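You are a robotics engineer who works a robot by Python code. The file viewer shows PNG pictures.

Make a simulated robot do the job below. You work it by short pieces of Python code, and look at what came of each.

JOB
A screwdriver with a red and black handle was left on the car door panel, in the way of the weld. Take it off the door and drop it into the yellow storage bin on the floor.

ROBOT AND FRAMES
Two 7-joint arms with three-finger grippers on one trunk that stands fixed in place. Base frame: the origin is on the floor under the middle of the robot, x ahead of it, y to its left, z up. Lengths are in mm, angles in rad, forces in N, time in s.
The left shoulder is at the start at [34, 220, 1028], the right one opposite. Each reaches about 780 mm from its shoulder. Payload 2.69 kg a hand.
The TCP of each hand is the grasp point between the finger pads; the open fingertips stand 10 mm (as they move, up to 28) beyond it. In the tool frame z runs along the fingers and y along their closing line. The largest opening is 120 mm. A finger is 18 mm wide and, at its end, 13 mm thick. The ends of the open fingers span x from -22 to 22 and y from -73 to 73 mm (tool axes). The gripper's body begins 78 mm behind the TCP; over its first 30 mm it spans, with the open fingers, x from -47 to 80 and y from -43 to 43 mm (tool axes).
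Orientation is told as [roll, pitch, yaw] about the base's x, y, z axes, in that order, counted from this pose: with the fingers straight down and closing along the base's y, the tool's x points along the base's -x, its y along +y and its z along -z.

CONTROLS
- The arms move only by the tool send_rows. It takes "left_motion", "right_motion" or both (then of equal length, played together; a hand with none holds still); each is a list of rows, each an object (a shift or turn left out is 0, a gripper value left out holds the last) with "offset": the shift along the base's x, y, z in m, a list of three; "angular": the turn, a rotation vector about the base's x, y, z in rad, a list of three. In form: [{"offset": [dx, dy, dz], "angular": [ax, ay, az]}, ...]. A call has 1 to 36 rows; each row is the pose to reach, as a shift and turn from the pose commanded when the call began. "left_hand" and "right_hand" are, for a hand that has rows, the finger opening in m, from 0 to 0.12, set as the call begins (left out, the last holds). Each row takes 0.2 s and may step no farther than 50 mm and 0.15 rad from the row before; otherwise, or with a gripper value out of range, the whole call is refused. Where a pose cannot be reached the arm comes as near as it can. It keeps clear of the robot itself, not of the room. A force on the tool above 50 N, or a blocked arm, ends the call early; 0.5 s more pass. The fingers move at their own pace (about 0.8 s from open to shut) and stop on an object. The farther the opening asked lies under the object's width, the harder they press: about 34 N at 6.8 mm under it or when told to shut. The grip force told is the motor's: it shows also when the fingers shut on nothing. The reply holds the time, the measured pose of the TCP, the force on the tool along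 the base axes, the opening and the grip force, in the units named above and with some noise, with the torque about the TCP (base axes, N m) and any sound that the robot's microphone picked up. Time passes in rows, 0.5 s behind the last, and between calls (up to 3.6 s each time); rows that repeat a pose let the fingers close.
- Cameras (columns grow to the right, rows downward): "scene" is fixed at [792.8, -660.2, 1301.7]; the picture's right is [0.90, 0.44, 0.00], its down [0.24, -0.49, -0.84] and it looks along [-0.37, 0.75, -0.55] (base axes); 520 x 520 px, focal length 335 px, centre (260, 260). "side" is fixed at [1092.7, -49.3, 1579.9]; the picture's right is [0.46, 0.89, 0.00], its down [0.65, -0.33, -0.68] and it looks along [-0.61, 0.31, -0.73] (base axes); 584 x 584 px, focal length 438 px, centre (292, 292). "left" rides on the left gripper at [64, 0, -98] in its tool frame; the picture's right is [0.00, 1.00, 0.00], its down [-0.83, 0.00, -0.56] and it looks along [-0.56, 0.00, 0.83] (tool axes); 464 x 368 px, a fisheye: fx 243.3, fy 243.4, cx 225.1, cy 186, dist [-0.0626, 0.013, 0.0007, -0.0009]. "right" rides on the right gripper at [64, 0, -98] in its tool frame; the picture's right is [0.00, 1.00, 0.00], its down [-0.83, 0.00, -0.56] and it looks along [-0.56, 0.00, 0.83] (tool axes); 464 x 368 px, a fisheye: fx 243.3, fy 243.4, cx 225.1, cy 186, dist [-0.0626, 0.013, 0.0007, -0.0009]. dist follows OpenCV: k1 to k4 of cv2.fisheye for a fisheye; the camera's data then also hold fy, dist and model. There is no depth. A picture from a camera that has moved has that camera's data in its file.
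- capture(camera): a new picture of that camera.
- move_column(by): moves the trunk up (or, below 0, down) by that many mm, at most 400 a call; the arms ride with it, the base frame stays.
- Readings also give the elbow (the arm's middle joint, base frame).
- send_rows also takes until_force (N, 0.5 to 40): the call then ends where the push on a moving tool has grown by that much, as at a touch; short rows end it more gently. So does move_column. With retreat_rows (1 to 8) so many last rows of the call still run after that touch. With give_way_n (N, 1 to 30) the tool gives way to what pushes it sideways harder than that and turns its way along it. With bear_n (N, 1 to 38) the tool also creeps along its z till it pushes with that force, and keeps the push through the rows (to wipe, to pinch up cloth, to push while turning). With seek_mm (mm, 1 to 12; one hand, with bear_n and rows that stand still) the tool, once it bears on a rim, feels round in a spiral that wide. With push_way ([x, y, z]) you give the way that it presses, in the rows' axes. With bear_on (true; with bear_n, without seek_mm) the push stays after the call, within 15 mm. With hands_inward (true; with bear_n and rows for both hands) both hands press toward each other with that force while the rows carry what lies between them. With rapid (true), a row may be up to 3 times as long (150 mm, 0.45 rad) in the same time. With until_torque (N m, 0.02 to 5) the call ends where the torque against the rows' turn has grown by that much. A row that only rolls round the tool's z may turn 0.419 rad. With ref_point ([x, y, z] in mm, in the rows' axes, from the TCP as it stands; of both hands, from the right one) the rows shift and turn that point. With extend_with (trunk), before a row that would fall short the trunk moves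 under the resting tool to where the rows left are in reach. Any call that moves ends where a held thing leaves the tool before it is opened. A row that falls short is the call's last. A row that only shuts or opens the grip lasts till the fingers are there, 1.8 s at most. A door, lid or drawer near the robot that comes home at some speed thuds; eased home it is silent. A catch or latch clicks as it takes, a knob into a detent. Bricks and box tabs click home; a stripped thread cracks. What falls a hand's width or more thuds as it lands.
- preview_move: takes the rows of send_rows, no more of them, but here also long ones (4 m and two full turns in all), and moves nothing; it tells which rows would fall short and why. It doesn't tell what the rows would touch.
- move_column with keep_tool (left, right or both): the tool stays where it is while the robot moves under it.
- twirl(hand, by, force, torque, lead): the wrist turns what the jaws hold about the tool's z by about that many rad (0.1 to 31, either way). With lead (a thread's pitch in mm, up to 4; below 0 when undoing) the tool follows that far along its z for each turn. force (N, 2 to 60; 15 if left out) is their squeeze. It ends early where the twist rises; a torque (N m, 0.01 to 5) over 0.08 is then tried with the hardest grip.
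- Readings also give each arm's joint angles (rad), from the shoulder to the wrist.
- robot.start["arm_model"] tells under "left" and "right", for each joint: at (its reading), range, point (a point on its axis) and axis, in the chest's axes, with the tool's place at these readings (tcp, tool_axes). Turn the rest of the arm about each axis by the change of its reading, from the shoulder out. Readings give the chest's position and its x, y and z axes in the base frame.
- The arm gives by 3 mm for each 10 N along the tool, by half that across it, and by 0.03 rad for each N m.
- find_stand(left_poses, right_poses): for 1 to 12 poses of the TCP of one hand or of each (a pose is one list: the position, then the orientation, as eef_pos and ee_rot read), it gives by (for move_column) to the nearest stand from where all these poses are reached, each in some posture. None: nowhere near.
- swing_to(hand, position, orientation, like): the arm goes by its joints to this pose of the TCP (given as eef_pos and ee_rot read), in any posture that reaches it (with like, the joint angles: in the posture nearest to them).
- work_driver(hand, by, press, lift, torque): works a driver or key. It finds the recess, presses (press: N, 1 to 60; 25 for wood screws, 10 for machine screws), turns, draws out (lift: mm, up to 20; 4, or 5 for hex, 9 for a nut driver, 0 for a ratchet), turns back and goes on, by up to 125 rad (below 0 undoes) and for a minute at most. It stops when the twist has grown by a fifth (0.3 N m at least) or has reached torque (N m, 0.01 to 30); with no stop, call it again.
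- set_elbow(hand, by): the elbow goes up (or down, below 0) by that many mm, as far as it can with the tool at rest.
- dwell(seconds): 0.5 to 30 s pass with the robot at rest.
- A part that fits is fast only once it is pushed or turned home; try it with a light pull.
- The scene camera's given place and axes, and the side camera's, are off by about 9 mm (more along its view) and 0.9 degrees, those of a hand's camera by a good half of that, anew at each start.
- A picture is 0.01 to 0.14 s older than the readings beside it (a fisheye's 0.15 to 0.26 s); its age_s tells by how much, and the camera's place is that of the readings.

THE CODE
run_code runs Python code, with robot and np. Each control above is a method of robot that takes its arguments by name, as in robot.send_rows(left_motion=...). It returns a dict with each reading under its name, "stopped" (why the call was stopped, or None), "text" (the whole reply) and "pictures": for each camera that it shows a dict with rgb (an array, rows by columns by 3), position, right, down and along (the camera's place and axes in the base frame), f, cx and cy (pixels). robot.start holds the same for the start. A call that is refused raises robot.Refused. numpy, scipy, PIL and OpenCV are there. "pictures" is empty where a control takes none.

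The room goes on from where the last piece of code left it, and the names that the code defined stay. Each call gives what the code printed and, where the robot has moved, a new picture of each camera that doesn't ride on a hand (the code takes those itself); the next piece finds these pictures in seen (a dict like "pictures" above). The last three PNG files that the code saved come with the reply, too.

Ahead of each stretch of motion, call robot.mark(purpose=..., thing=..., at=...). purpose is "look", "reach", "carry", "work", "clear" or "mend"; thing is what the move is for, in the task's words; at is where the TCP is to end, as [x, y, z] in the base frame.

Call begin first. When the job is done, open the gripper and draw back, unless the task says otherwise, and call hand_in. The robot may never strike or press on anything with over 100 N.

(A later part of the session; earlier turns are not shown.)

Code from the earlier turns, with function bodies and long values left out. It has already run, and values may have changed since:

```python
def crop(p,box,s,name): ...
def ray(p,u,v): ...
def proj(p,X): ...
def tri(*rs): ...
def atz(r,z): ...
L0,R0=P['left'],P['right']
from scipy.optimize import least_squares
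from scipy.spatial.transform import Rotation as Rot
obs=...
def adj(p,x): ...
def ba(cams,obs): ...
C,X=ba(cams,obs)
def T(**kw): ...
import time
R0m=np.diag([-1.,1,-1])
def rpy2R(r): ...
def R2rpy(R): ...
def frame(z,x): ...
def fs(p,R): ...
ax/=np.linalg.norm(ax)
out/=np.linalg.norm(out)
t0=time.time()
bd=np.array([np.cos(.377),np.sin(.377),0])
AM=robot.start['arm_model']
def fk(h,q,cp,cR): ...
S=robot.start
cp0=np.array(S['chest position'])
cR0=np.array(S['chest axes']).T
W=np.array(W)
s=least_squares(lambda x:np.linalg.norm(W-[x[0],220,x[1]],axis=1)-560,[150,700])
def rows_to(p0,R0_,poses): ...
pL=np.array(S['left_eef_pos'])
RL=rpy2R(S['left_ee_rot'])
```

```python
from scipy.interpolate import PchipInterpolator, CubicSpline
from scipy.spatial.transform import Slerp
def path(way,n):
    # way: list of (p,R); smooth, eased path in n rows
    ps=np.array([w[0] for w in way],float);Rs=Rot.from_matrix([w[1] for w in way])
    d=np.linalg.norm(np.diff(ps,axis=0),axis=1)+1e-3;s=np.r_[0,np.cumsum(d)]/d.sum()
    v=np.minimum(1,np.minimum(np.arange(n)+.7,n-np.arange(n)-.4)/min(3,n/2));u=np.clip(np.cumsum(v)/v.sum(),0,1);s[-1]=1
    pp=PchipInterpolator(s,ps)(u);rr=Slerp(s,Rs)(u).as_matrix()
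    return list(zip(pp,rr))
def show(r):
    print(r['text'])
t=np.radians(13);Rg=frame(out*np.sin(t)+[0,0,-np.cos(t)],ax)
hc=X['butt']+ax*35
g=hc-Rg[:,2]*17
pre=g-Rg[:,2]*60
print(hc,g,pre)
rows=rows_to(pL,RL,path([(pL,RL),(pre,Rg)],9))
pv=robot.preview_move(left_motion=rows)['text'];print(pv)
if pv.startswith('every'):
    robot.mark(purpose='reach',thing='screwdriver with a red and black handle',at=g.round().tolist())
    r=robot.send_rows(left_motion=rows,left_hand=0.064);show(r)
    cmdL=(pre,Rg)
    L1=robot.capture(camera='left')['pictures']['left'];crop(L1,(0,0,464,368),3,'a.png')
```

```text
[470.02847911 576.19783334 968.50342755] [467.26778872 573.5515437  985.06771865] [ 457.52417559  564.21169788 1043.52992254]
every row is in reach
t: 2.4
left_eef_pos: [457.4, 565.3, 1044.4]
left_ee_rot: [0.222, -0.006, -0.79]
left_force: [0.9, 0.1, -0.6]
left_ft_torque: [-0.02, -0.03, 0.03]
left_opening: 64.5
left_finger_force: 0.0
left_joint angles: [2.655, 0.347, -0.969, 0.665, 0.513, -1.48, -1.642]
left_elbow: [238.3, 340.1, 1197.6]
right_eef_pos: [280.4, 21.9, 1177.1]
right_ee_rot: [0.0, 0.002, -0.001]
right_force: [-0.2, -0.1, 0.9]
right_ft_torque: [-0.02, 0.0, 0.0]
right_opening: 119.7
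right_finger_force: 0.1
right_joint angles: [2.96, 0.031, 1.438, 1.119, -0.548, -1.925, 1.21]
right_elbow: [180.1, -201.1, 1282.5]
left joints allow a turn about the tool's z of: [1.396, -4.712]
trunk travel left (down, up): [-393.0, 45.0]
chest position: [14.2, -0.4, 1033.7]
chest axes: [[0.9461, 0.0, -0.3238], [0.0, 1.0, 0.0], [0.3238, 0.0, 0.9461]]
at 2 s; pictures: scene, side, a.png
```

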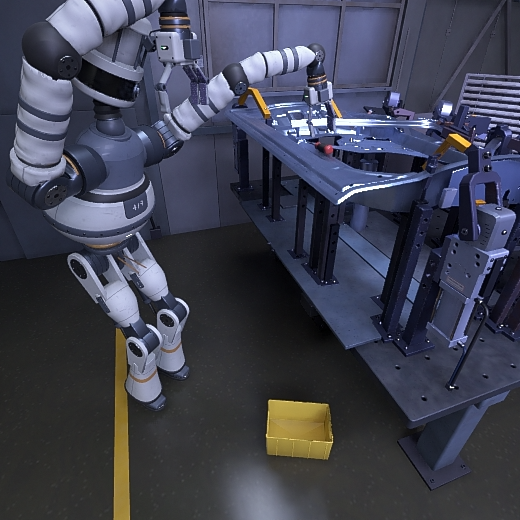

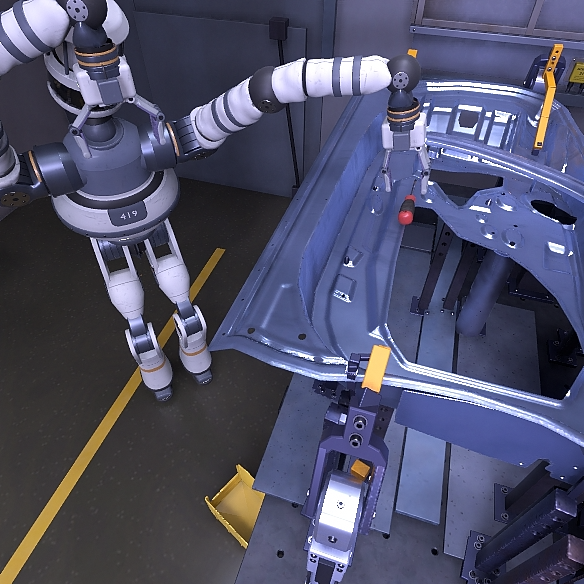

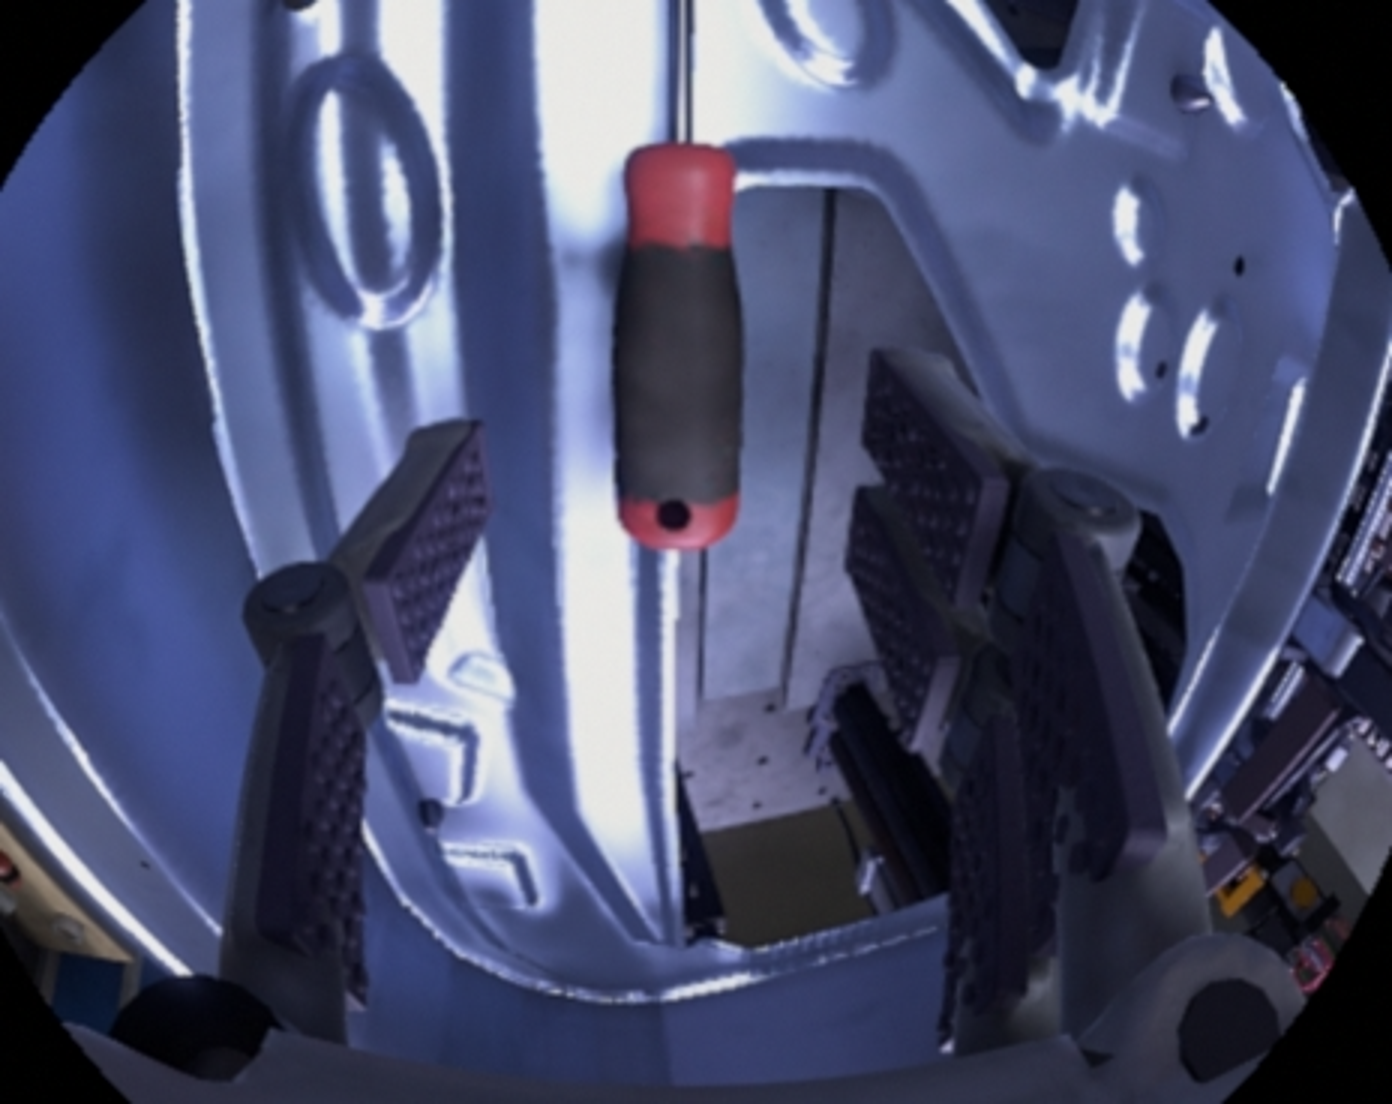

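```python
p1=np.array(r['left_eef_pos']);R1=rpy2R(r['left_ee_rot'])
def mountfix(p):
    B0=np.c_[L0['right'],L0['down'],L0['along']];Bc=np.c_[C['L']['right'],C['L']['down'],C['L']['along']]
    B=np.c_[p['right'],p['down'],p['along']];Bn=B@B0.T@Bc;q=dict(p)
    q['right'],q['down'],q['along']=Bn.T;q['position']=p['position']+B@B0.T@(C['L']['position']-L0['position']);return q
L1c=mountfix(L1)
tool=lambda X_:(R1.T@(np.array(X_)-p1)).round(1)
for nm,a,b in (('raw',L0,L1),('fix',C['L'],L1c)):
    for n,uv in (('hole',(674/3,514/3)),('butt',(678/3,500/3)),('neck',(680/3,200/3))):
        x,e=tri(ray(a,*obs[n]['L']),ray(b,*uv));print(nm,n,x,e,tool(x))
    # fingertips
    for uv,y in (((485,422),-32.2),((490,500),-32.2),((872,350),32.2),((862,440),32.2),((857,487),32.2),((846,565),32.2)):
        o,d=ray(b,uv[0]/3,uv[1]/3);o=R1.T@(o-p1);d=R1.T@d;print('  tip',(o+d*(y-o[1])/d[1]).round(1))
    o,d1=ray(b,613/3,360/3);o,d2=ray(b,744/3,360/3);print('  dia',np.linalg.norm(d1-d2)*np.linalg.norm(hc+ax*8-o))
    for u0,u1 in (((609/2,280/2),(375/3,322/3)),((697/2,192/2),(298/3,0))):
        x,e=tri(ray(a,*u0),ray(b,*u1));print('  boss',x,e,tool(x))
crop(seen['side'],(360,130,460,240),9,'a.png');crop(seen['scene'],(285,90,365,175),11,'b.png')
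```

```text
raw hole [486.6 553.5 987.2] [0.0, 0.0] [-28.6  -0.5  58.7]
raw butt [491.1 554.1 977.3] [0.8, 0.8] [-31.3   0.8  69.2]
raw neck [438.  611.2 968.7] [0.4, 0.4] [46.7  1.5 77.6]
  tip [ 16.8 -32.2  12.9]
  tip [  3.6 -32.2   9.4]
  tip [29.2 32.2 13.2]
  tip [12.6 32.2 13.6]
  tip [ 3.6 32.2 13.2]
  tip [-13.3  32.2  13.3]
  dia 32.997222064330536
  boss [399.2 533.4 933.4] [2.4, 2.4] [ 19.  -86.6  94.1]
  boss [319.1 594.7 939.4] [0.5, 0.5] [118.9 -98.6  84.7]
fix hole [488.3 551.9 978.5] [2.1, 2.1] [-30.9  -2.3  67.2]
fix butt [492.9 552.6 968.2] [3.0, 3.0] [-33.6  -0.9  78.1]
fix neck [438.4 612.5 961.3] [3.4, 3.4] [47.4  1.  85.1]
  tip [ 24.1 -32.2   7.6]
  tip [ 12.  -32.2   3.6]
  tip [31.  32.2 19.9]
  tip [13.  32.2 21.6]
  tip [ 3.  32.2 21.7]
  tip [-15.8  32.2  23.2]
  dia 33.07130288684012
  boss [396.5 533.3 926.6] [0.6, 0.6] [ 20.8 -90.1 100.3]
  boss [316.4 597.  935.8] [2.8, 2.8] [122.4 -99.7  88.1]
at 2 s; pictures: a.png, b.png
```

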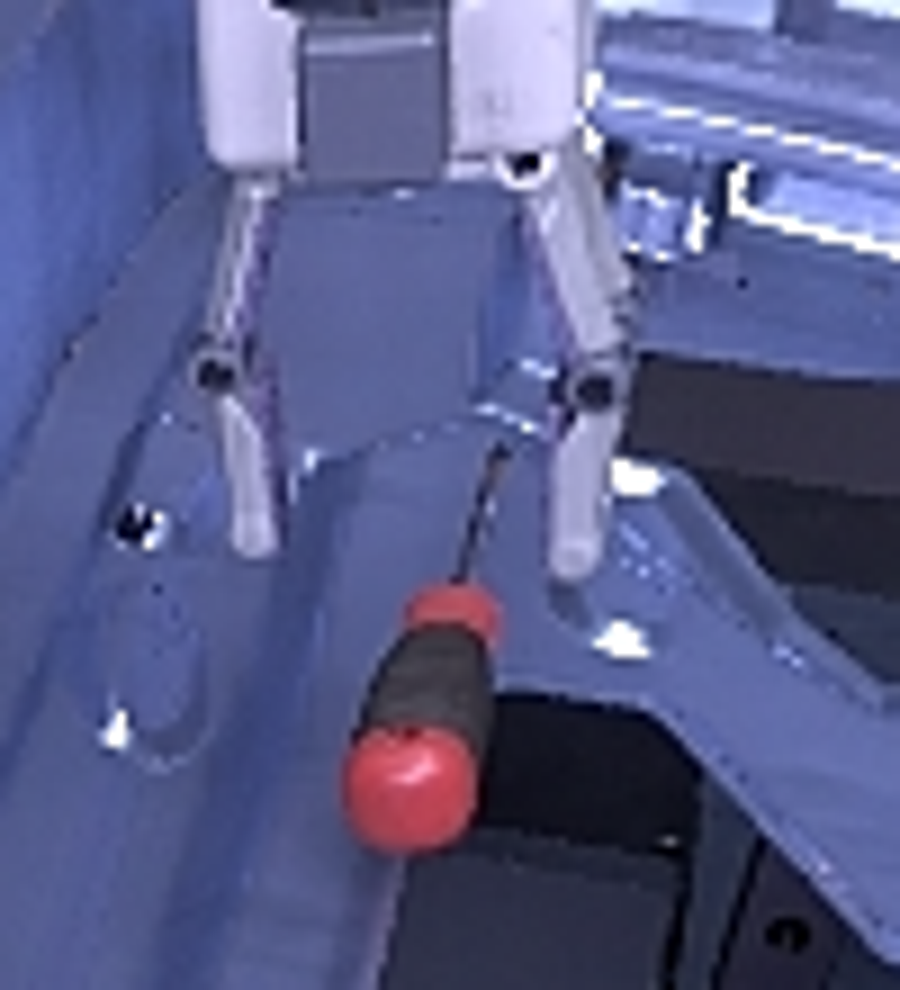

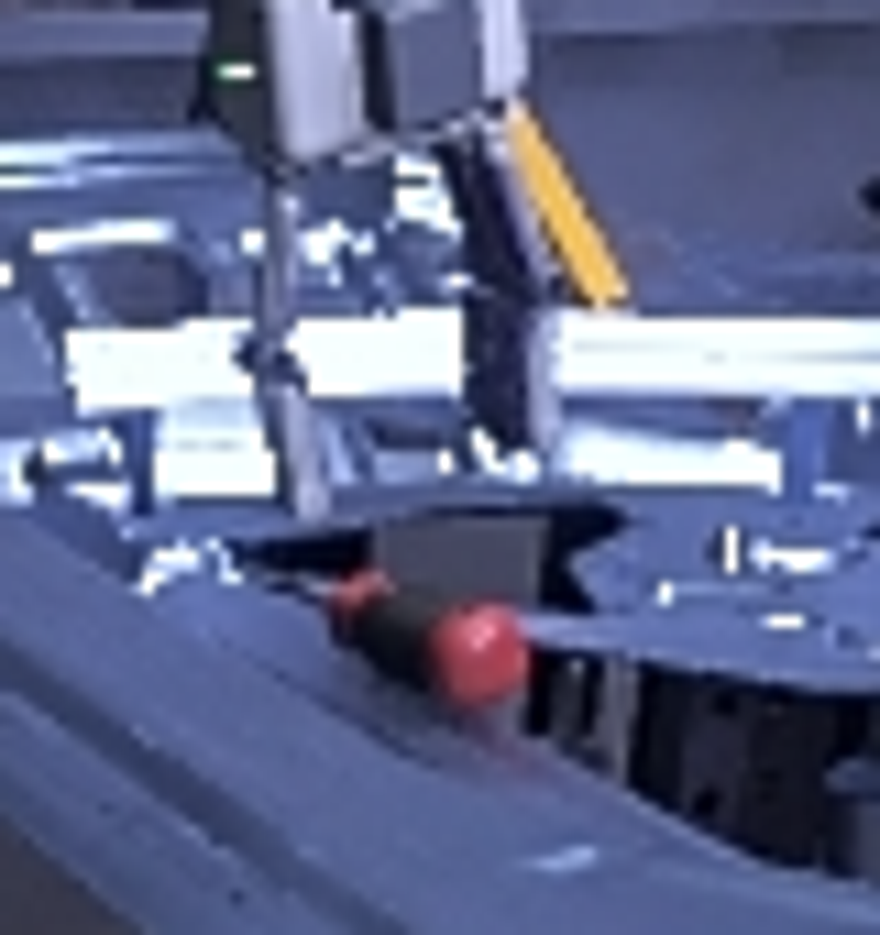

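```python
for n,a,b in (('inner',(360+258/9,130+550/9),(285+315/11,90+518/11)),('outer',(360+575/9,130+570/9),(285+548/11,90+462/11)),('joint',(360+216/9,130+373/9),(285+287/11,90+367/11))):
    x,e=T(sd=a,sc=b);print(n,x,e,tool(x))
for n in('butt','neck','tip','hole'):print(n,tool(X[n]))
print(tool(hc))
for uv in ((553,350),(470,350),(660,560),(680,560)):
    for z in (952,):
        x=atz(ray(L1c,uv[0]/3,uv[1]/3),z);print(uv,x,(x-hc)@out)
```

```text
inner [ 438.7  536.1 1011.3] [1.6, 1.6] [ -7.4 -40.3  24.9]
outer [ 499.9  583.7 1026.5] [2.8, 2.8] [-16.7  38.1  27.1]
joint [ 429.2  520.9 1059.9] [2.4, 2.4] [-11.8 -46.6 -26.3]
butt [-35.6  -0.5  75.1]
neck [44.1 -1.5 78.4]
tip [161.5  -0.5  89.9]
hole [-31.3  -3.2  61.5]
[-0.7 -0.5 77.7]
(553, 350) [439.5 562.9 952. ] -31.24067768088019
(470, 350) [421.6 549.8 952. ] -53.227879597741136
(660, 560) [508.9 530.6 952. ] -3.4916981997957026
(680, 560) [514.2 534.3 952. ] 2.8947710222887677
at 2 s; pictures: none, as the robot has not moved
```

```python
g=pre+Rg[:,2]*57+Rg[:,0]*1.5
robot.mark(purpose='reach',thing='screwdriver with a red and black handle',at=g.round().tolist())
r=robot.send_rows(left_motion=rows_to(pre,Rg,path([(pre,Rg),(g,Rg)],6)));show(r)
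cmdL=(g,Rg)
if r['stopped'] is None and np.linalg.norm(r['left_force'])<4:
    r=robot.send_rows(left_motion=[{'offset':[0,0,0]}],left_hand=0.0);show(r)
L2=robot.capture(camera='left')['pictures']['left'];crop(L2,(0,0,464,368),3,'a.png')
```

```text
t: 3.9
left_eef_pos: [465.6, 573.0, 990.1]
left_ee_rot: [0.224, -0.006, -0.79]
left_force: [1.1, 0.5, 0.3]
left_ft_torque: [0.03, 0.02, 0.01]
left_opening: 64.5
left_finger_force: 0.0
left_joint angles: [2.583, 0.33, -0.972, 0.805, 0.588, -1.326, -1.702]
left_elbow: [252.2, 335.7, 1182.6]
right_eef_pos: [280.5, 21.8, 1177.1]
right_ee_rot: [0.0, 0.002, -0.001]
right_force: [-0.7, -0.8, 1.1]
right_ft_torque: [0.01, 0.01, -0.03]
right_opening: 119.7
right_finger_force: 0.1
right_joint angles: [2.958, 0.031, 1.438, 1.121, -0.548, -1.923, 1.21]
right_elbow: [180.1, -201.1, 1282.5]
left joints allow a turn about the tool's z of: [1.396, -4.887]
trunk travel left (down, up): [-393.0, 45.0]
chest position: [14.3, -0.7, 1035.1]
chest axes: [[0.9467, 0.0, -0.3222], [0.0, 1.0, 0.0], [0.3222, 0.0, 0.9467]]
t: 4.9
left_eef_pos: [465.7, 573.1, 989.8]
left_ee_rot: [0.225, -0.008, -0.791]
left_force: [-0.7, -0.1, 0.1]
left_mean force: [-0.07, -0.03, -0.09]
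left_ft_torque: [-0.03, -0.05, -0.01]
left_opening: 32.5
left_finger_force: 33.7
left_joint angles: [2.583, 0.33, -0.972, 0.805, 0.588, -1.325, -1.702]
left_elbow: [252.2, 335.7, 1182.6]
right_eef_pos: [280.4, 21.8, 1177.0]
right_ee_rot: [0.0, 0.002, -0.001]
right_force: [0.2, -0.4, 0.0]
right_mean force: [0.29, 0.06, 0.07]
right_ft_torque: [0.0, 0.01, 0.0]
right_opening: 119.7
right_finger_force: 0.1
right_joint angles: [2.958, 0.031, 1.438, 1.121, -0.548, -1.923, 1.21]
right_elbow: [180.1, -201.1, 1282.5]
left joints allow a turn about the tool's z of: [1.396, -4.887]
trunk travel left (down, up): [-393.0, 45.0]
chest position: [14.2, -0.7, 1035.1]
chest axes: [[0.9467, 0.0, -0.3222], [0.0, 1.0, 0.0], [0.3222, 0.0, 0.9467]]
at 5 s; pictures: scene, side, a.png
```

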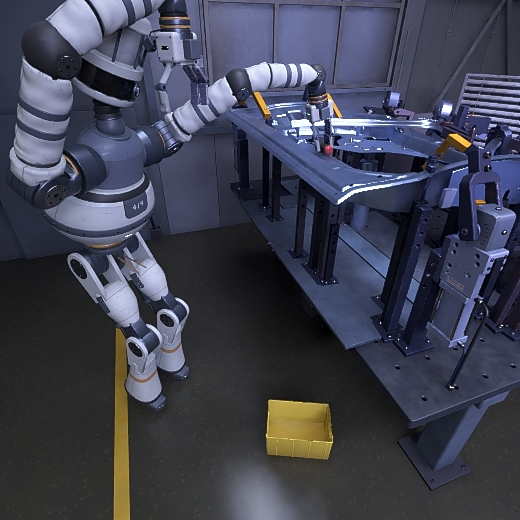

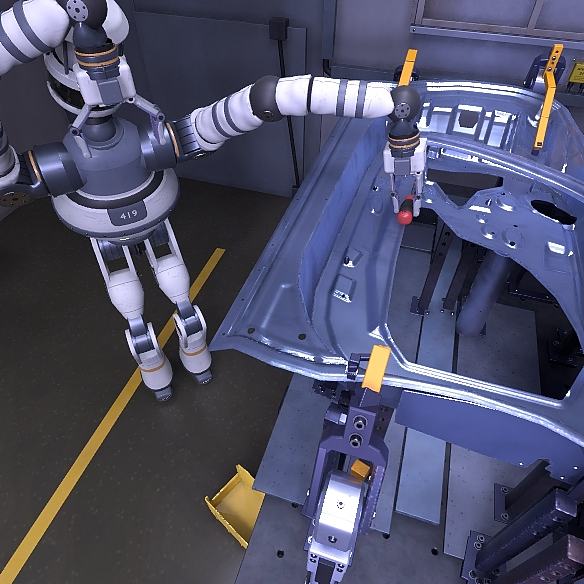

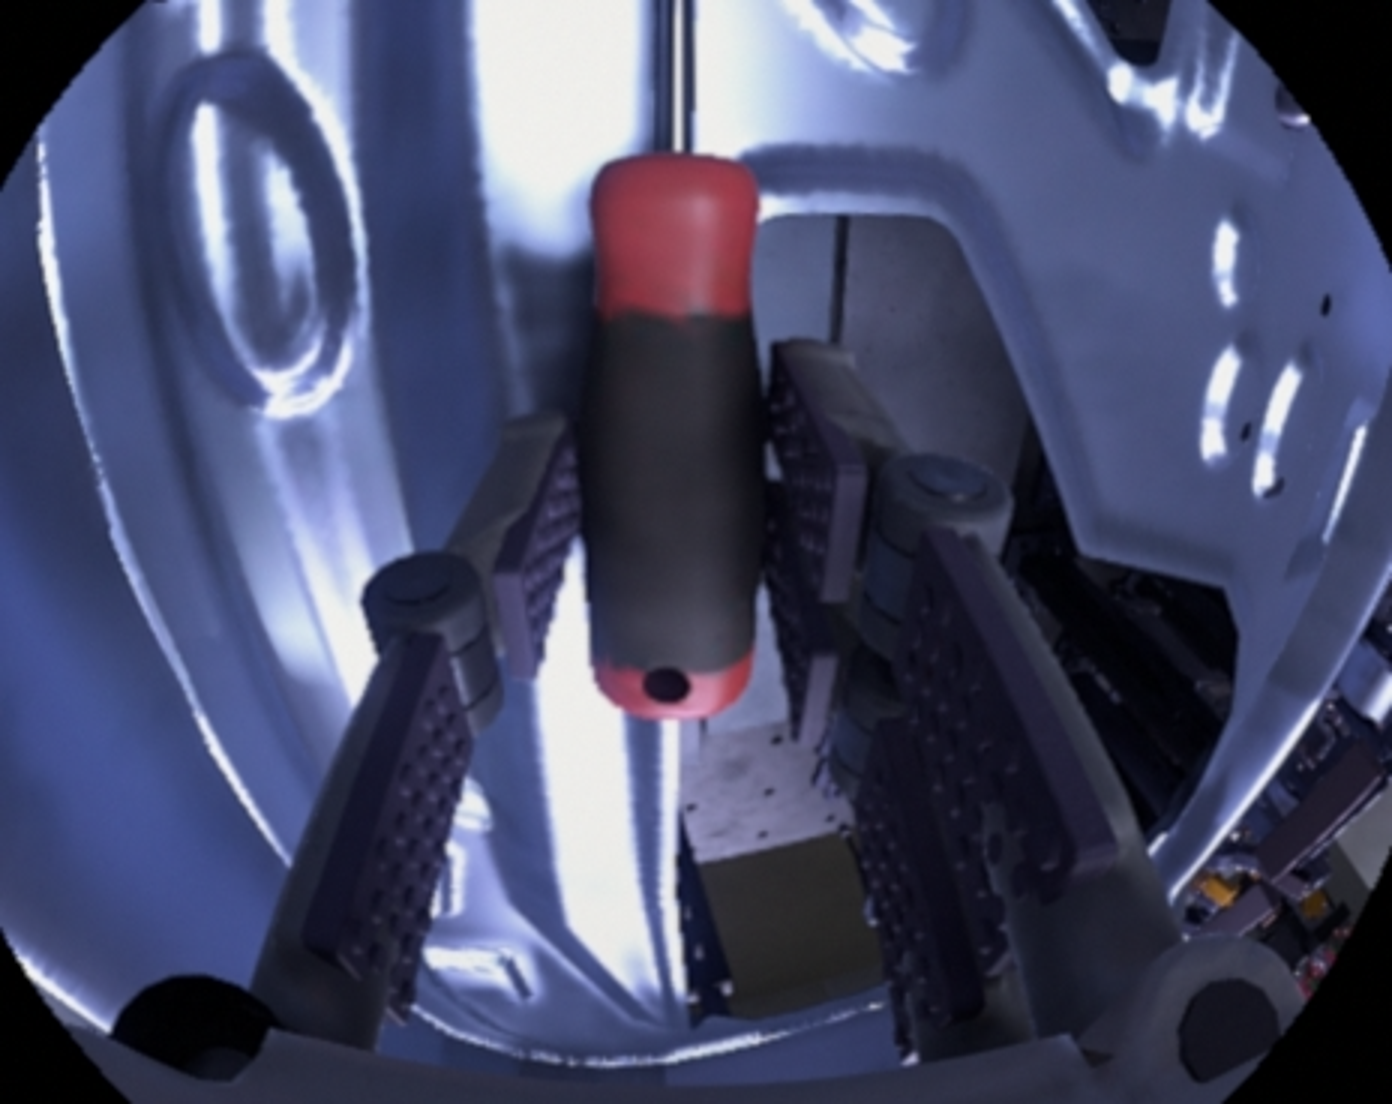

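```python
crop(seen['side'],(375,175,440,235),14,'a.png');crop(seen['scene'],(295,120,350,170),16,'b.png')
qg=np.array(r['left_joint angles']);rng=np.array(AM['left']['range'])
def ik(h,p,R,q0,cp,cR,w=.02):
    rg=np.array(AM[h]['range'])
    def f(q):
        t,RR,_=fk(h,q,cp,cR);return np.r_[(t-p)/100,Rot.from_matrix(RR@R.T).as_rotvec()*2,w*(q-q0)]
    s=least_squares(f,np.clip(q0,rg[:,0]+.02,rg[:,1]-.02),bounds=(rg[:,0]+.005,rg[:,1]-.005));return s.x,np.linalg.norm(s.fun[:6])*100
tipT=np.array([161,0,33.]);buttT=np.array([-50,0,19.])
def sim(poses,q,cp=cp0,cR=cR0,st=2):
    for i,(p,R) in enumerate(poses):
        q,e=ik('left',p,R,q,cp,cR);_,_,pts=fk('left',q,cp,cR)
        if i%st==0 or i==len(poses)-1: print(i,p.round(),q.round(2),round(e,1),'el',pts[3].round(),'wr',pts[5].round(),'tip',(p+R@tipT).round())
    return q
def zdir(az,tilt): a,t=np.radians([az,tilt]);return np.array([np.cos(a)*np.sin(t),np.sin(a)*np.sin(t),-np.cos(t)])
def hdir(az): a=np.radians(az);return np.array([np.cos(a),np.sin(a),0])
def frame2(z,az):
    # tool x in the vertical plane of azimuth az
    h=hdir(az);x=h-np.array([0,0,1])*(h@z)/z[2];return frame(z,x)
pR=np.array(r['right_eef_pos']);RR=rpy2R(r['right_ee_rot'])
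wayA=[(g,Rg),(g+[-12,-12,65],frame(zdir(44,15),ax)),(np.array([400,470,1105.]),frame2(zdir(35,15),136)),(np.array([380,240,1100.]),frame2(zdir(5,12),138)),(np.array([405,70,1020.]),frame2(zdir(-15,15),140)),(np.array([470,35,830.]),frame2(zdir(-15,20),155)),(np.array([560,35,620.]),frame2(zdir(-20,25),180))]
PA=path(wayA,30);sim(PA,qg)
print(robot.preview_move(left_motion=rows_to(g,Rg,PA))['text'])
for tgt in ([280,-250,1130.],[300,-280,1080.]):
  PR=path([(pR,RR),(np.array(tgt),RR)],14);PR+= [PR[-1]]*16
  print(robot.preview_move(left_motion=rows_to(g,Rg,PA),right_motion=rows_to(pR,RR,PR))['text'])
```

```text
0 [465. 574. 998.] [ 2.59  0.34 -0.98  0.76  0.58 -1.36 -1.69] 0.0 el [ 249.  338. 1185.] wr [ 428.  539. 1213.] tip [357. 693. 965.]
2 [ 454.  563. 1051.] [ 2.68  0.29 -1.02  0.76  0.56 -1.43 -1.68] 0.0 el [ 236.  327. 1208.] wr [ 414.  523. 1264.] tip [ 347.  683. 1019.]
4 [ 417.  512. 1095.] [ 2.87  0.09 -1.06  1.08  0.54 -1.41 -1.71] 0.0 el [ 206.  270. 1258.] wr [ 373.  476. 1308.] tip [ 309.  630. 1058.]
6 [ 395.  442. 1105.] [ 2.96 -0.15 -1.08  1.36  0.62 -1.41 -1.73] 0.0 el [ 187.  201. 1275.] wr [ 349.  413. 1318.] tip [ 286.  558. 1063.]
8 [ 386.  366. 1104.] [ 2.96 -0.38 -1.13  1.54  0.75 -1.49 -1.73] 0.0 el [ 180.  135. 1266.] wr [ 340.  347. 1319.] tip [ 276.  479. 1057.]
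10 [ 381.  287. 1102.] [ 2.96 -0.4  -1.03  1.43  0.76 -1.67 -1.55] 34.1 el [ 181.  130. 1263.] wr [ 371.  311. 1326.] tip [ 270.  396. 1050.]
12 [ 381.  211. 1096.] [ 2.96 -0.4  -0.83  1.27  0.73 -1.78 -1.28] 62.2 el [ 185.  127. 1259.] wr [ 414.  254. 1326.] tip [ 269.  317. 1039.]
14 [ 390.  130. 1068.] [ 2.96 -0.4  -0.42  1.12  0.58 -1.7  -0.88] 78.6 el [ 189.  118. 1253.] wr [ 454.  150. 1296.] tip [ 278.  232. 1004.]
16 [ 403.   73. 1025.] [ 2.96 -0.4  -0.07  1.17  0.41 -1.48 -0.6 ] 73.8 el [ 189.  109. 1248.] wr [ 457.   73. 1245.] tip [292. 172. 956.]
18 [422.  52. 968.] [ 2.92  0.25  0.84  1.81 -0.84 -0.96  0.47] 0.0 el [ 201.  271. 1262.] wr [ 361.   69. 1179.] tip [304. 139. 893.]
20 [448.  39. 891.] [ 2.79  0.12  0.71  1.81 -0.95 -0.71  0.66] 0.0 el [ 233.  235. 1240.] wr [ 381.   57. 1100.] tip [325. 112. 810.]
22 [475.  35. 816.] [ 2.64 -0.02  0.56  1.75 -1.05 -0.48  0.85] 0.0 el [ 264.  199. 1206.] wr [ 402.   56. 1022.] tip [348.  92. 729.]
24 [504.  35. 746.] [ 2.46 -0.13  0.41  1.6  -1.08 -0.31  1.02] 0.0 el [ 291.  170. 1157.] wr [426.  60. 950.] tip [371.  70. 655.]
26 [534.  35. 676.] [ 2.22 -0.19  0.31  1.37 -1.07 -0.22  1.11] 0.0 el [ 312.  157. 1090.] wr [451.  64. 878.] tip [400.  48. 582.]
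28 [557.  35. 627.] [ 2.01 -0.17  0.31  1.13 -1.06 -0.24  1.1 ] 0.0 el [ 320.  161. 1031.] wr [470.  67. 827.] tip [422.  32. 533.]
29 [560.  35. 620.] [ 1.98 -0.17  0.32  1.08 -1.05 -0.25  1.09] 0.0 el [ 320.  162. 1022.] wr [472.  67. 820.] tip [426.  30. 525.]
every row is in reach
right hand would fall short: row 12, 13, 14, 15, 16, 17, 18, 19, 20, 21, 22, 23, 24, 25, 26, 27, 28, 29, 30 (row 12: joint 1, 6 at its end (1 is at the shoulder); short by 19.0 mm and 0.0 rad; another posture of the arm reaches the last pose; with extend_with the robot looks for a place from which the rows are in reach)
every row is in reach
at 5 s; pictures: scene, side, a.png, b.png
```

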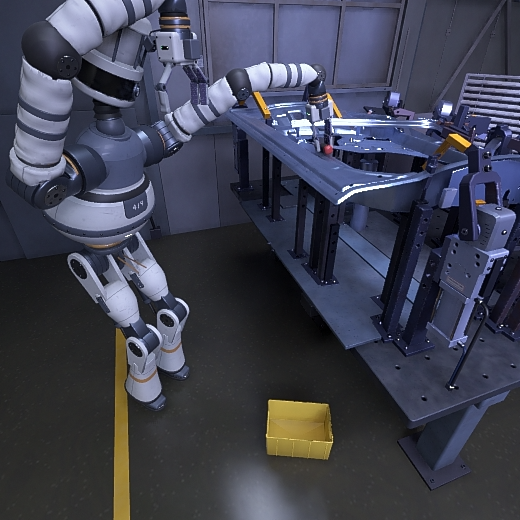

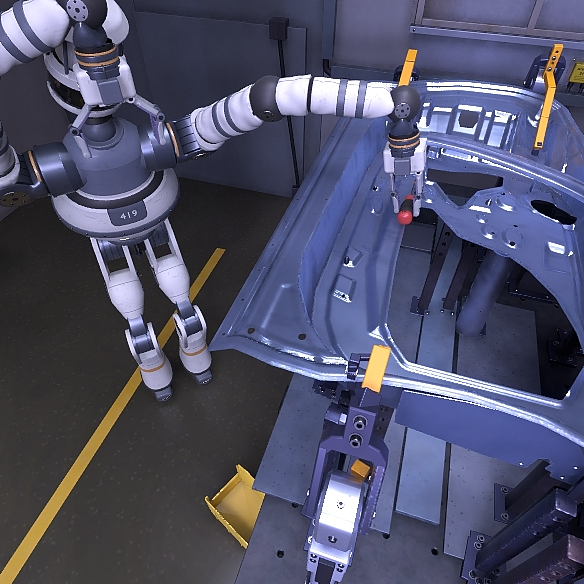

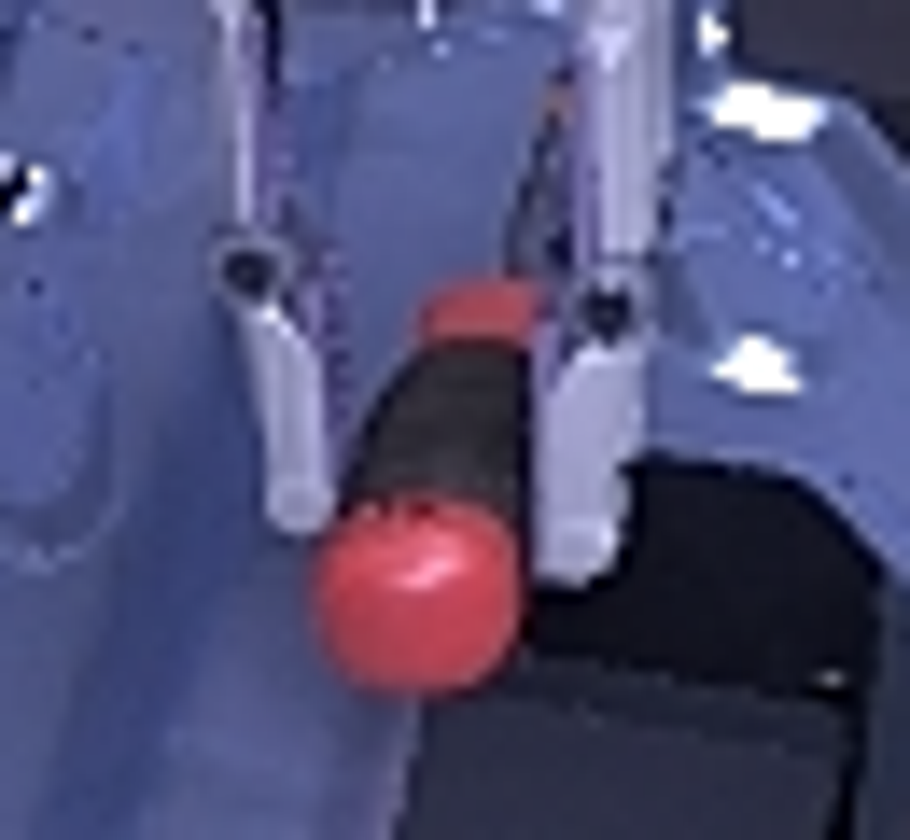

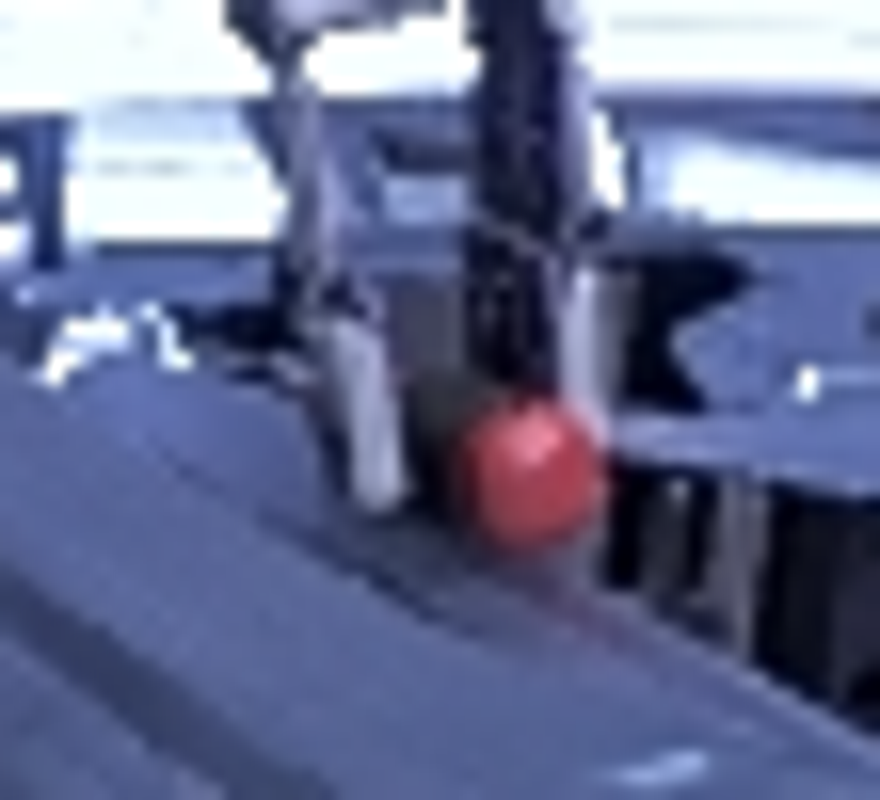

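```python
pE=np.array([562,22,660.]);RE=frame2(zdir(-25,27),183)
wayA=[(g,Rg),(g+[-10,-10,68],frame(zdir(44,15),ax)),(np.array([402,470,1105.]),frame2(zdir(35,15),136)),(np.array([385,240,1105.]),frame2(zdir(10,12),138)),(np.array([400,65,1020.]),frame2(zdir(-15,15),142)),(np.array([465,25,835.]),frame2(zdir(-20,20),160)),(pE,RE)]
PA=path(wayA,32)
pR2=np.array([315,-230,1095.])
PR=path([(pR,RR),(pR2,RR)],12);PR+=[PR[-1]]*20
lm,rm=rows_to(g,Rg,PA),rows_to(pR,RR,PR)
pv=robot.preview_move(left_motion=lm,right_motion=rm)['text'];print(pv)
if pv.startswith('every'):
    robot.mark(purpose='carry',thing='screwdriver, to the yellow storage bin',at=[672,42,175])
    r=robot.send_rows(left_motion=lm,right_motion=rm);show(r);cmdL=(pE,RE)
    L3=robot.capture(camera='left')['pictures']['left'];crop(L3,(0,0,464,368),3,'a.png')
```

```text
every row is in reach
t: 13.6
left_eef_pos: [560.6, 22.5, 661.5]
left_ee_rot: [-0.211, -0.423, 0.053]
left_force: [-0.4, 0.3, -1.1]
left_ft_torque: [0.03, -0.03, 0.02]
left_opening: 32.5
left_finger_force: 34.0
left_joint angles: [1.899, 0.131, 0.902, 1.213, -1.756, -0.593, 1.335]
left_elbow: [326.2, 239.1, 1006.8]
right_eef_pos: [316.3, -230.0, 1094.4]
right_ee_rot: [0.0, 0.002, -0.001]
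right_force: [-0.3, -0.5, 0.6]
right_ft_torque: [0.01, 0.0, 0.02]
right_opening: 119.7
right_finger_force: 0.0
right_joint angles: [2.847, 0.848, 1.372, 1.754, -0.848, -1.953, 0.986]
right_elbow: [163.9, -419.6, 1197.2]
left joints allow a turn about the tool's z of: [4.363, -1.745]
right joints allow a turn about the tool's z of: [2.094, -4.014]
trunk travel left (down, up): [-393.0, 45.0]
chest position: [16.0, 0.2, 1033.3]
chest axes: [[0.9454, 0.0, -0.3258], [0.0, 1.0, -0.0001], [0.3258, 0.0, 0.9454]]
at 14 s; pictures: scene, side, a.png
```

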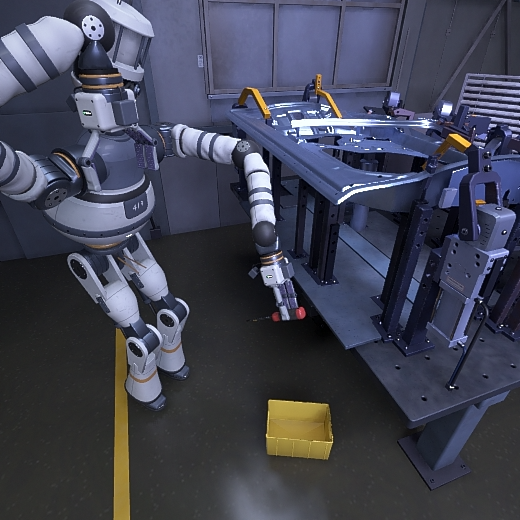

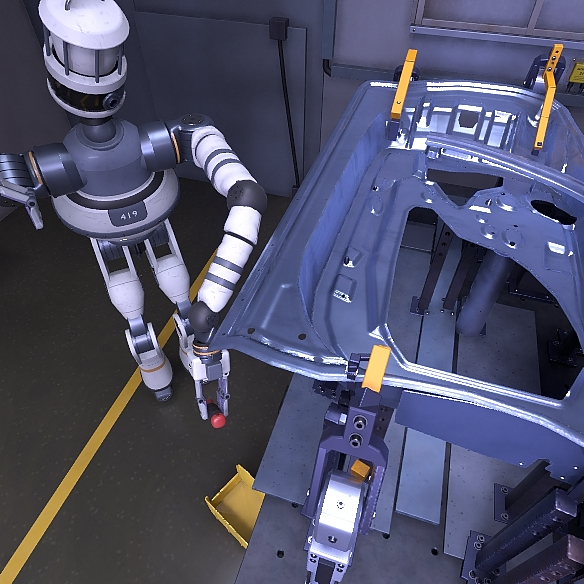

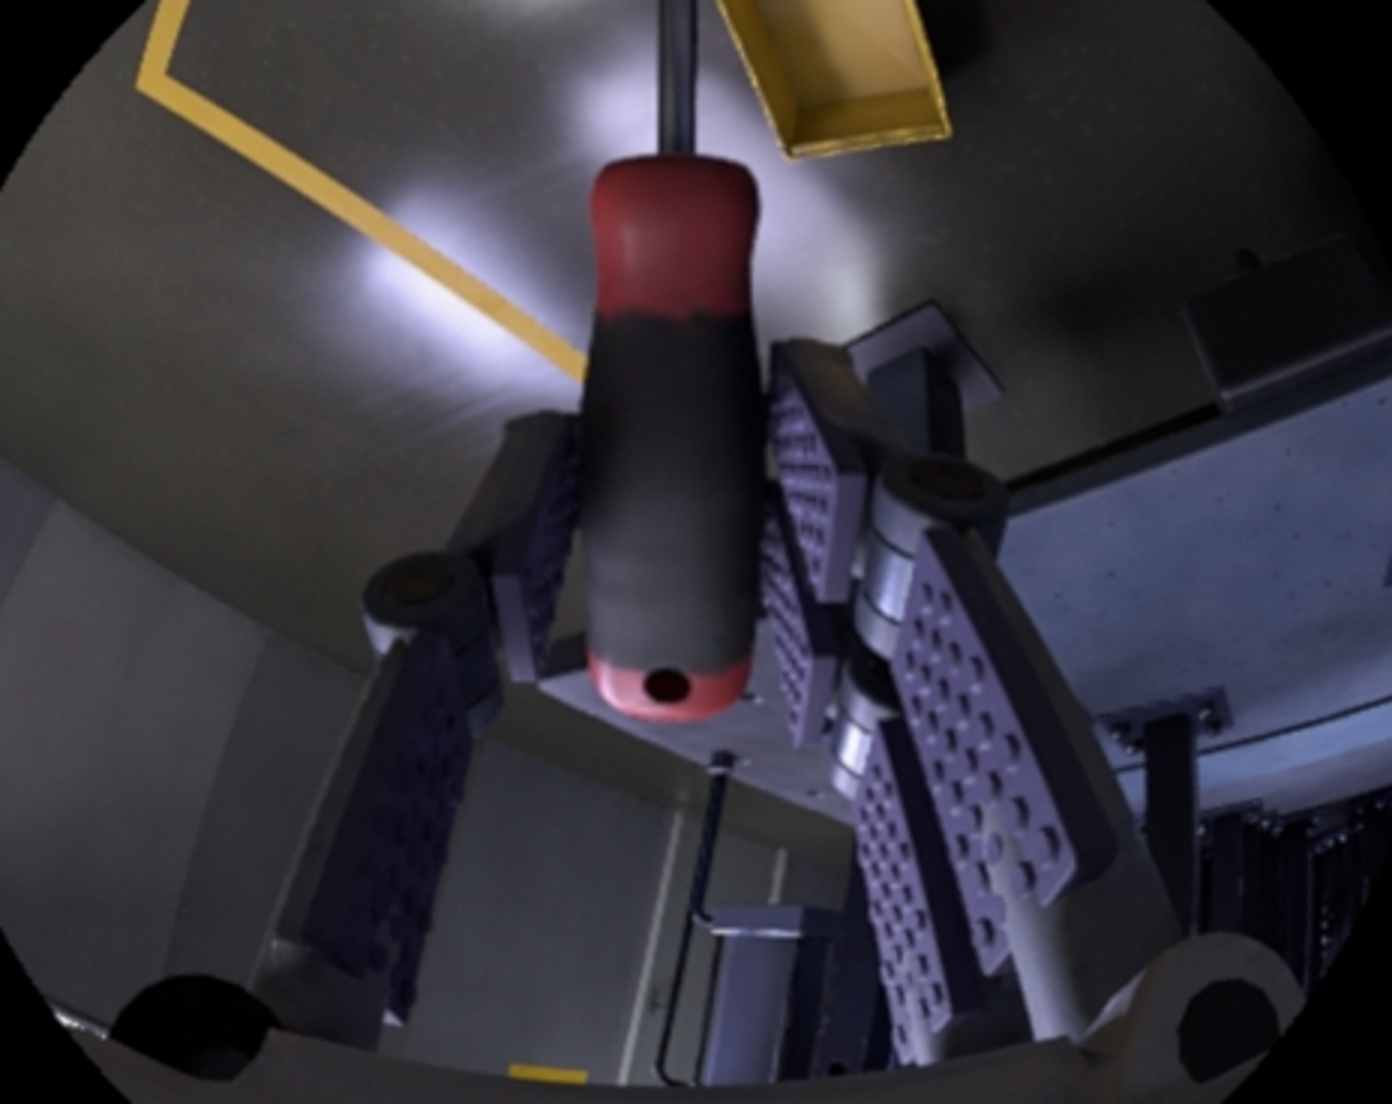

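```python
C['L3']=mountfix(L3)
print('box',T(R=(268.3,154),L3=(1186/3,300/3)),T(R=(284,141),L3=(1340/3,236/3)))
for uv in ((1010,518),(1200,435),(1388,365)): x=atz(ray(C['L3'],uv[0]/3,uv[1]/3),567);print('plate',x,x[0]+x[1])
for cam in (L3,C['L3']):
  print('b2',atz(ray(cam,950/3,136/3),131),'b3',atz(ray(cam,788/3,158/3),131))
p3=np.array(r['left_eef_pos']);R3=rpy2R(r['left_ee_rot'])
crop(seen['side'],(170,370,240,440),12,'a.png');crop(seen['scene'],(235,290,315,340),12,'b.png')
print(proj(C['sc'],p3+R3@tipT),proj(C['sc'],p3+R3@buttT),proj(C['sd'],p3+R3@buttT))
```

```text
box (array([590.5, 178. , 510.8]), [5.9, 5.9]) (array([533.9, 225.2, 521. ]), [5.4, 5.4])
plate [655.6 118.  567. ] 773.6
plate [597.2 169.4 567. ] 766.6
plate [544.6 227.5 567. ] 772.1
b2 [700.6 150.3 131. ] b3 [748.8  13.8 131. ]
b2 [699.7 149.6 131. ] b3 [744.9  12.5 131. ]
[243.55571583 321.54892251] [304.33865586 313.14055612] [220.42863315 423.28460455]
at 14 s; pictures: a.png, b.png
```

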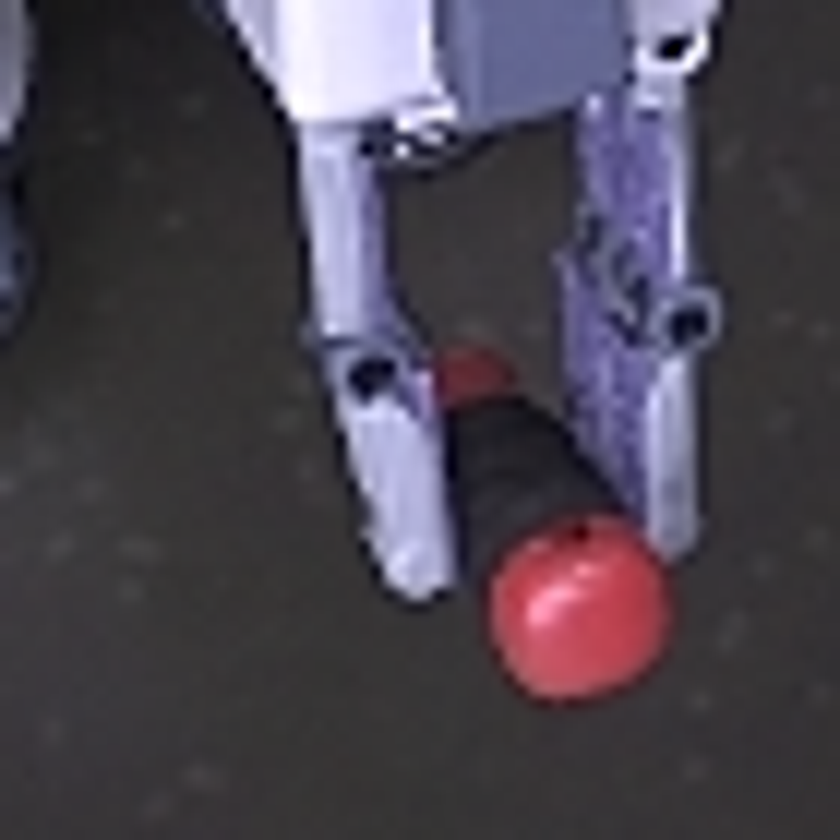

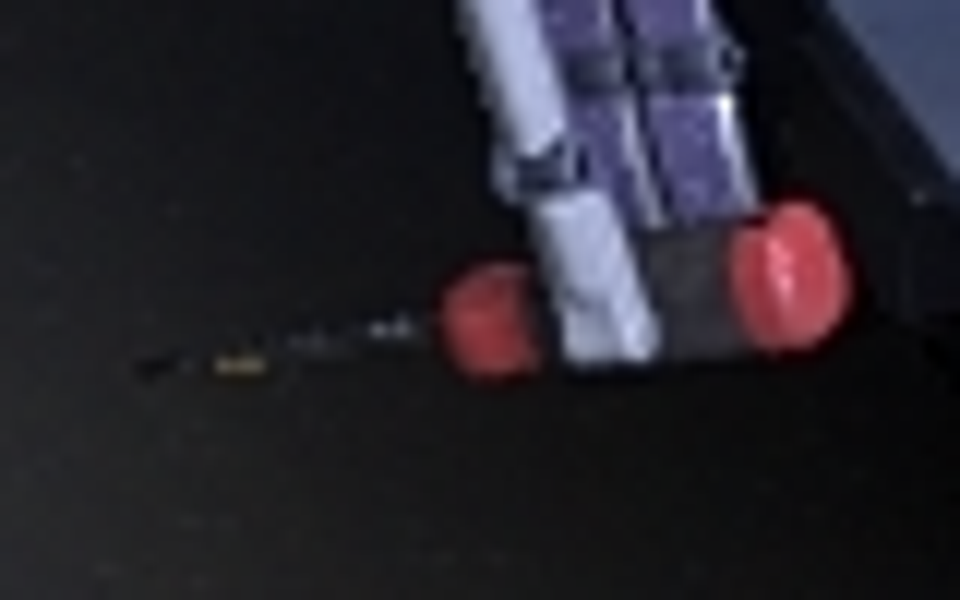

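```python
robot.mark(purpose='carry',thing='screwdriver, to the yellow storage bin',at=[665,42,175])
r=robot.move_column(by=-385);show(r)
L4=robot.capture(camera='left')['pictures']['left'];crop(L4,(0,0,464,368),3,'a.png')
R4=robot.capture(camera='right')['pictures']['right'];crop(R4,(0,0,464,368),3,'b.png')
```

```text
t: 18.3
left_eef_pos: [561.6, 21.9, 321.1]
left_ee_rot: [-0.213, -0.415, 0.055]
left_force: [0.1, -0.6, -0.6]
left_ft_torque: [0.03, 0.0, -0.03]
left_opening: 0.0
left_finger_force: 27.7
left_joint angles: [2.56, 0.127, 0.712, 1.655, -2.124, -0.565, 1.967]
left_elbow: [410.4, 237.6, 715.4]
right_eef_pos: [389.2, -228.4, 658.8]
right_ee_rot: [0.004, 0.331, 0.002]
right_force: [0.5, 2.4, -0.5]
right_ft_torque: [-0.02, 0.06, 0.02]
right_opening: 119.7
right_finger_force: 0.1
right_joint angles: [2.943, 0.883, 1.477, 1.812, -0.836, -1.99, 1.063]
right_elbow: [294.9, -428.1, 792.2]
trunk travel left (down, up): [-62.0, 376.0]
chest position: [103.8, -0.6, 696.0]
chest axes: [[0.6923, 0.0, -0.7216], [0.0, 1.0, 0.0], [0.7216, 0.0, 0.6923]]
stopped: the held thing left the tool; the commanded pose is now the measured one
the right hand was carried 73.0 mm aside
at 19 s; pictures: scene, side, a.png, b.png
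```

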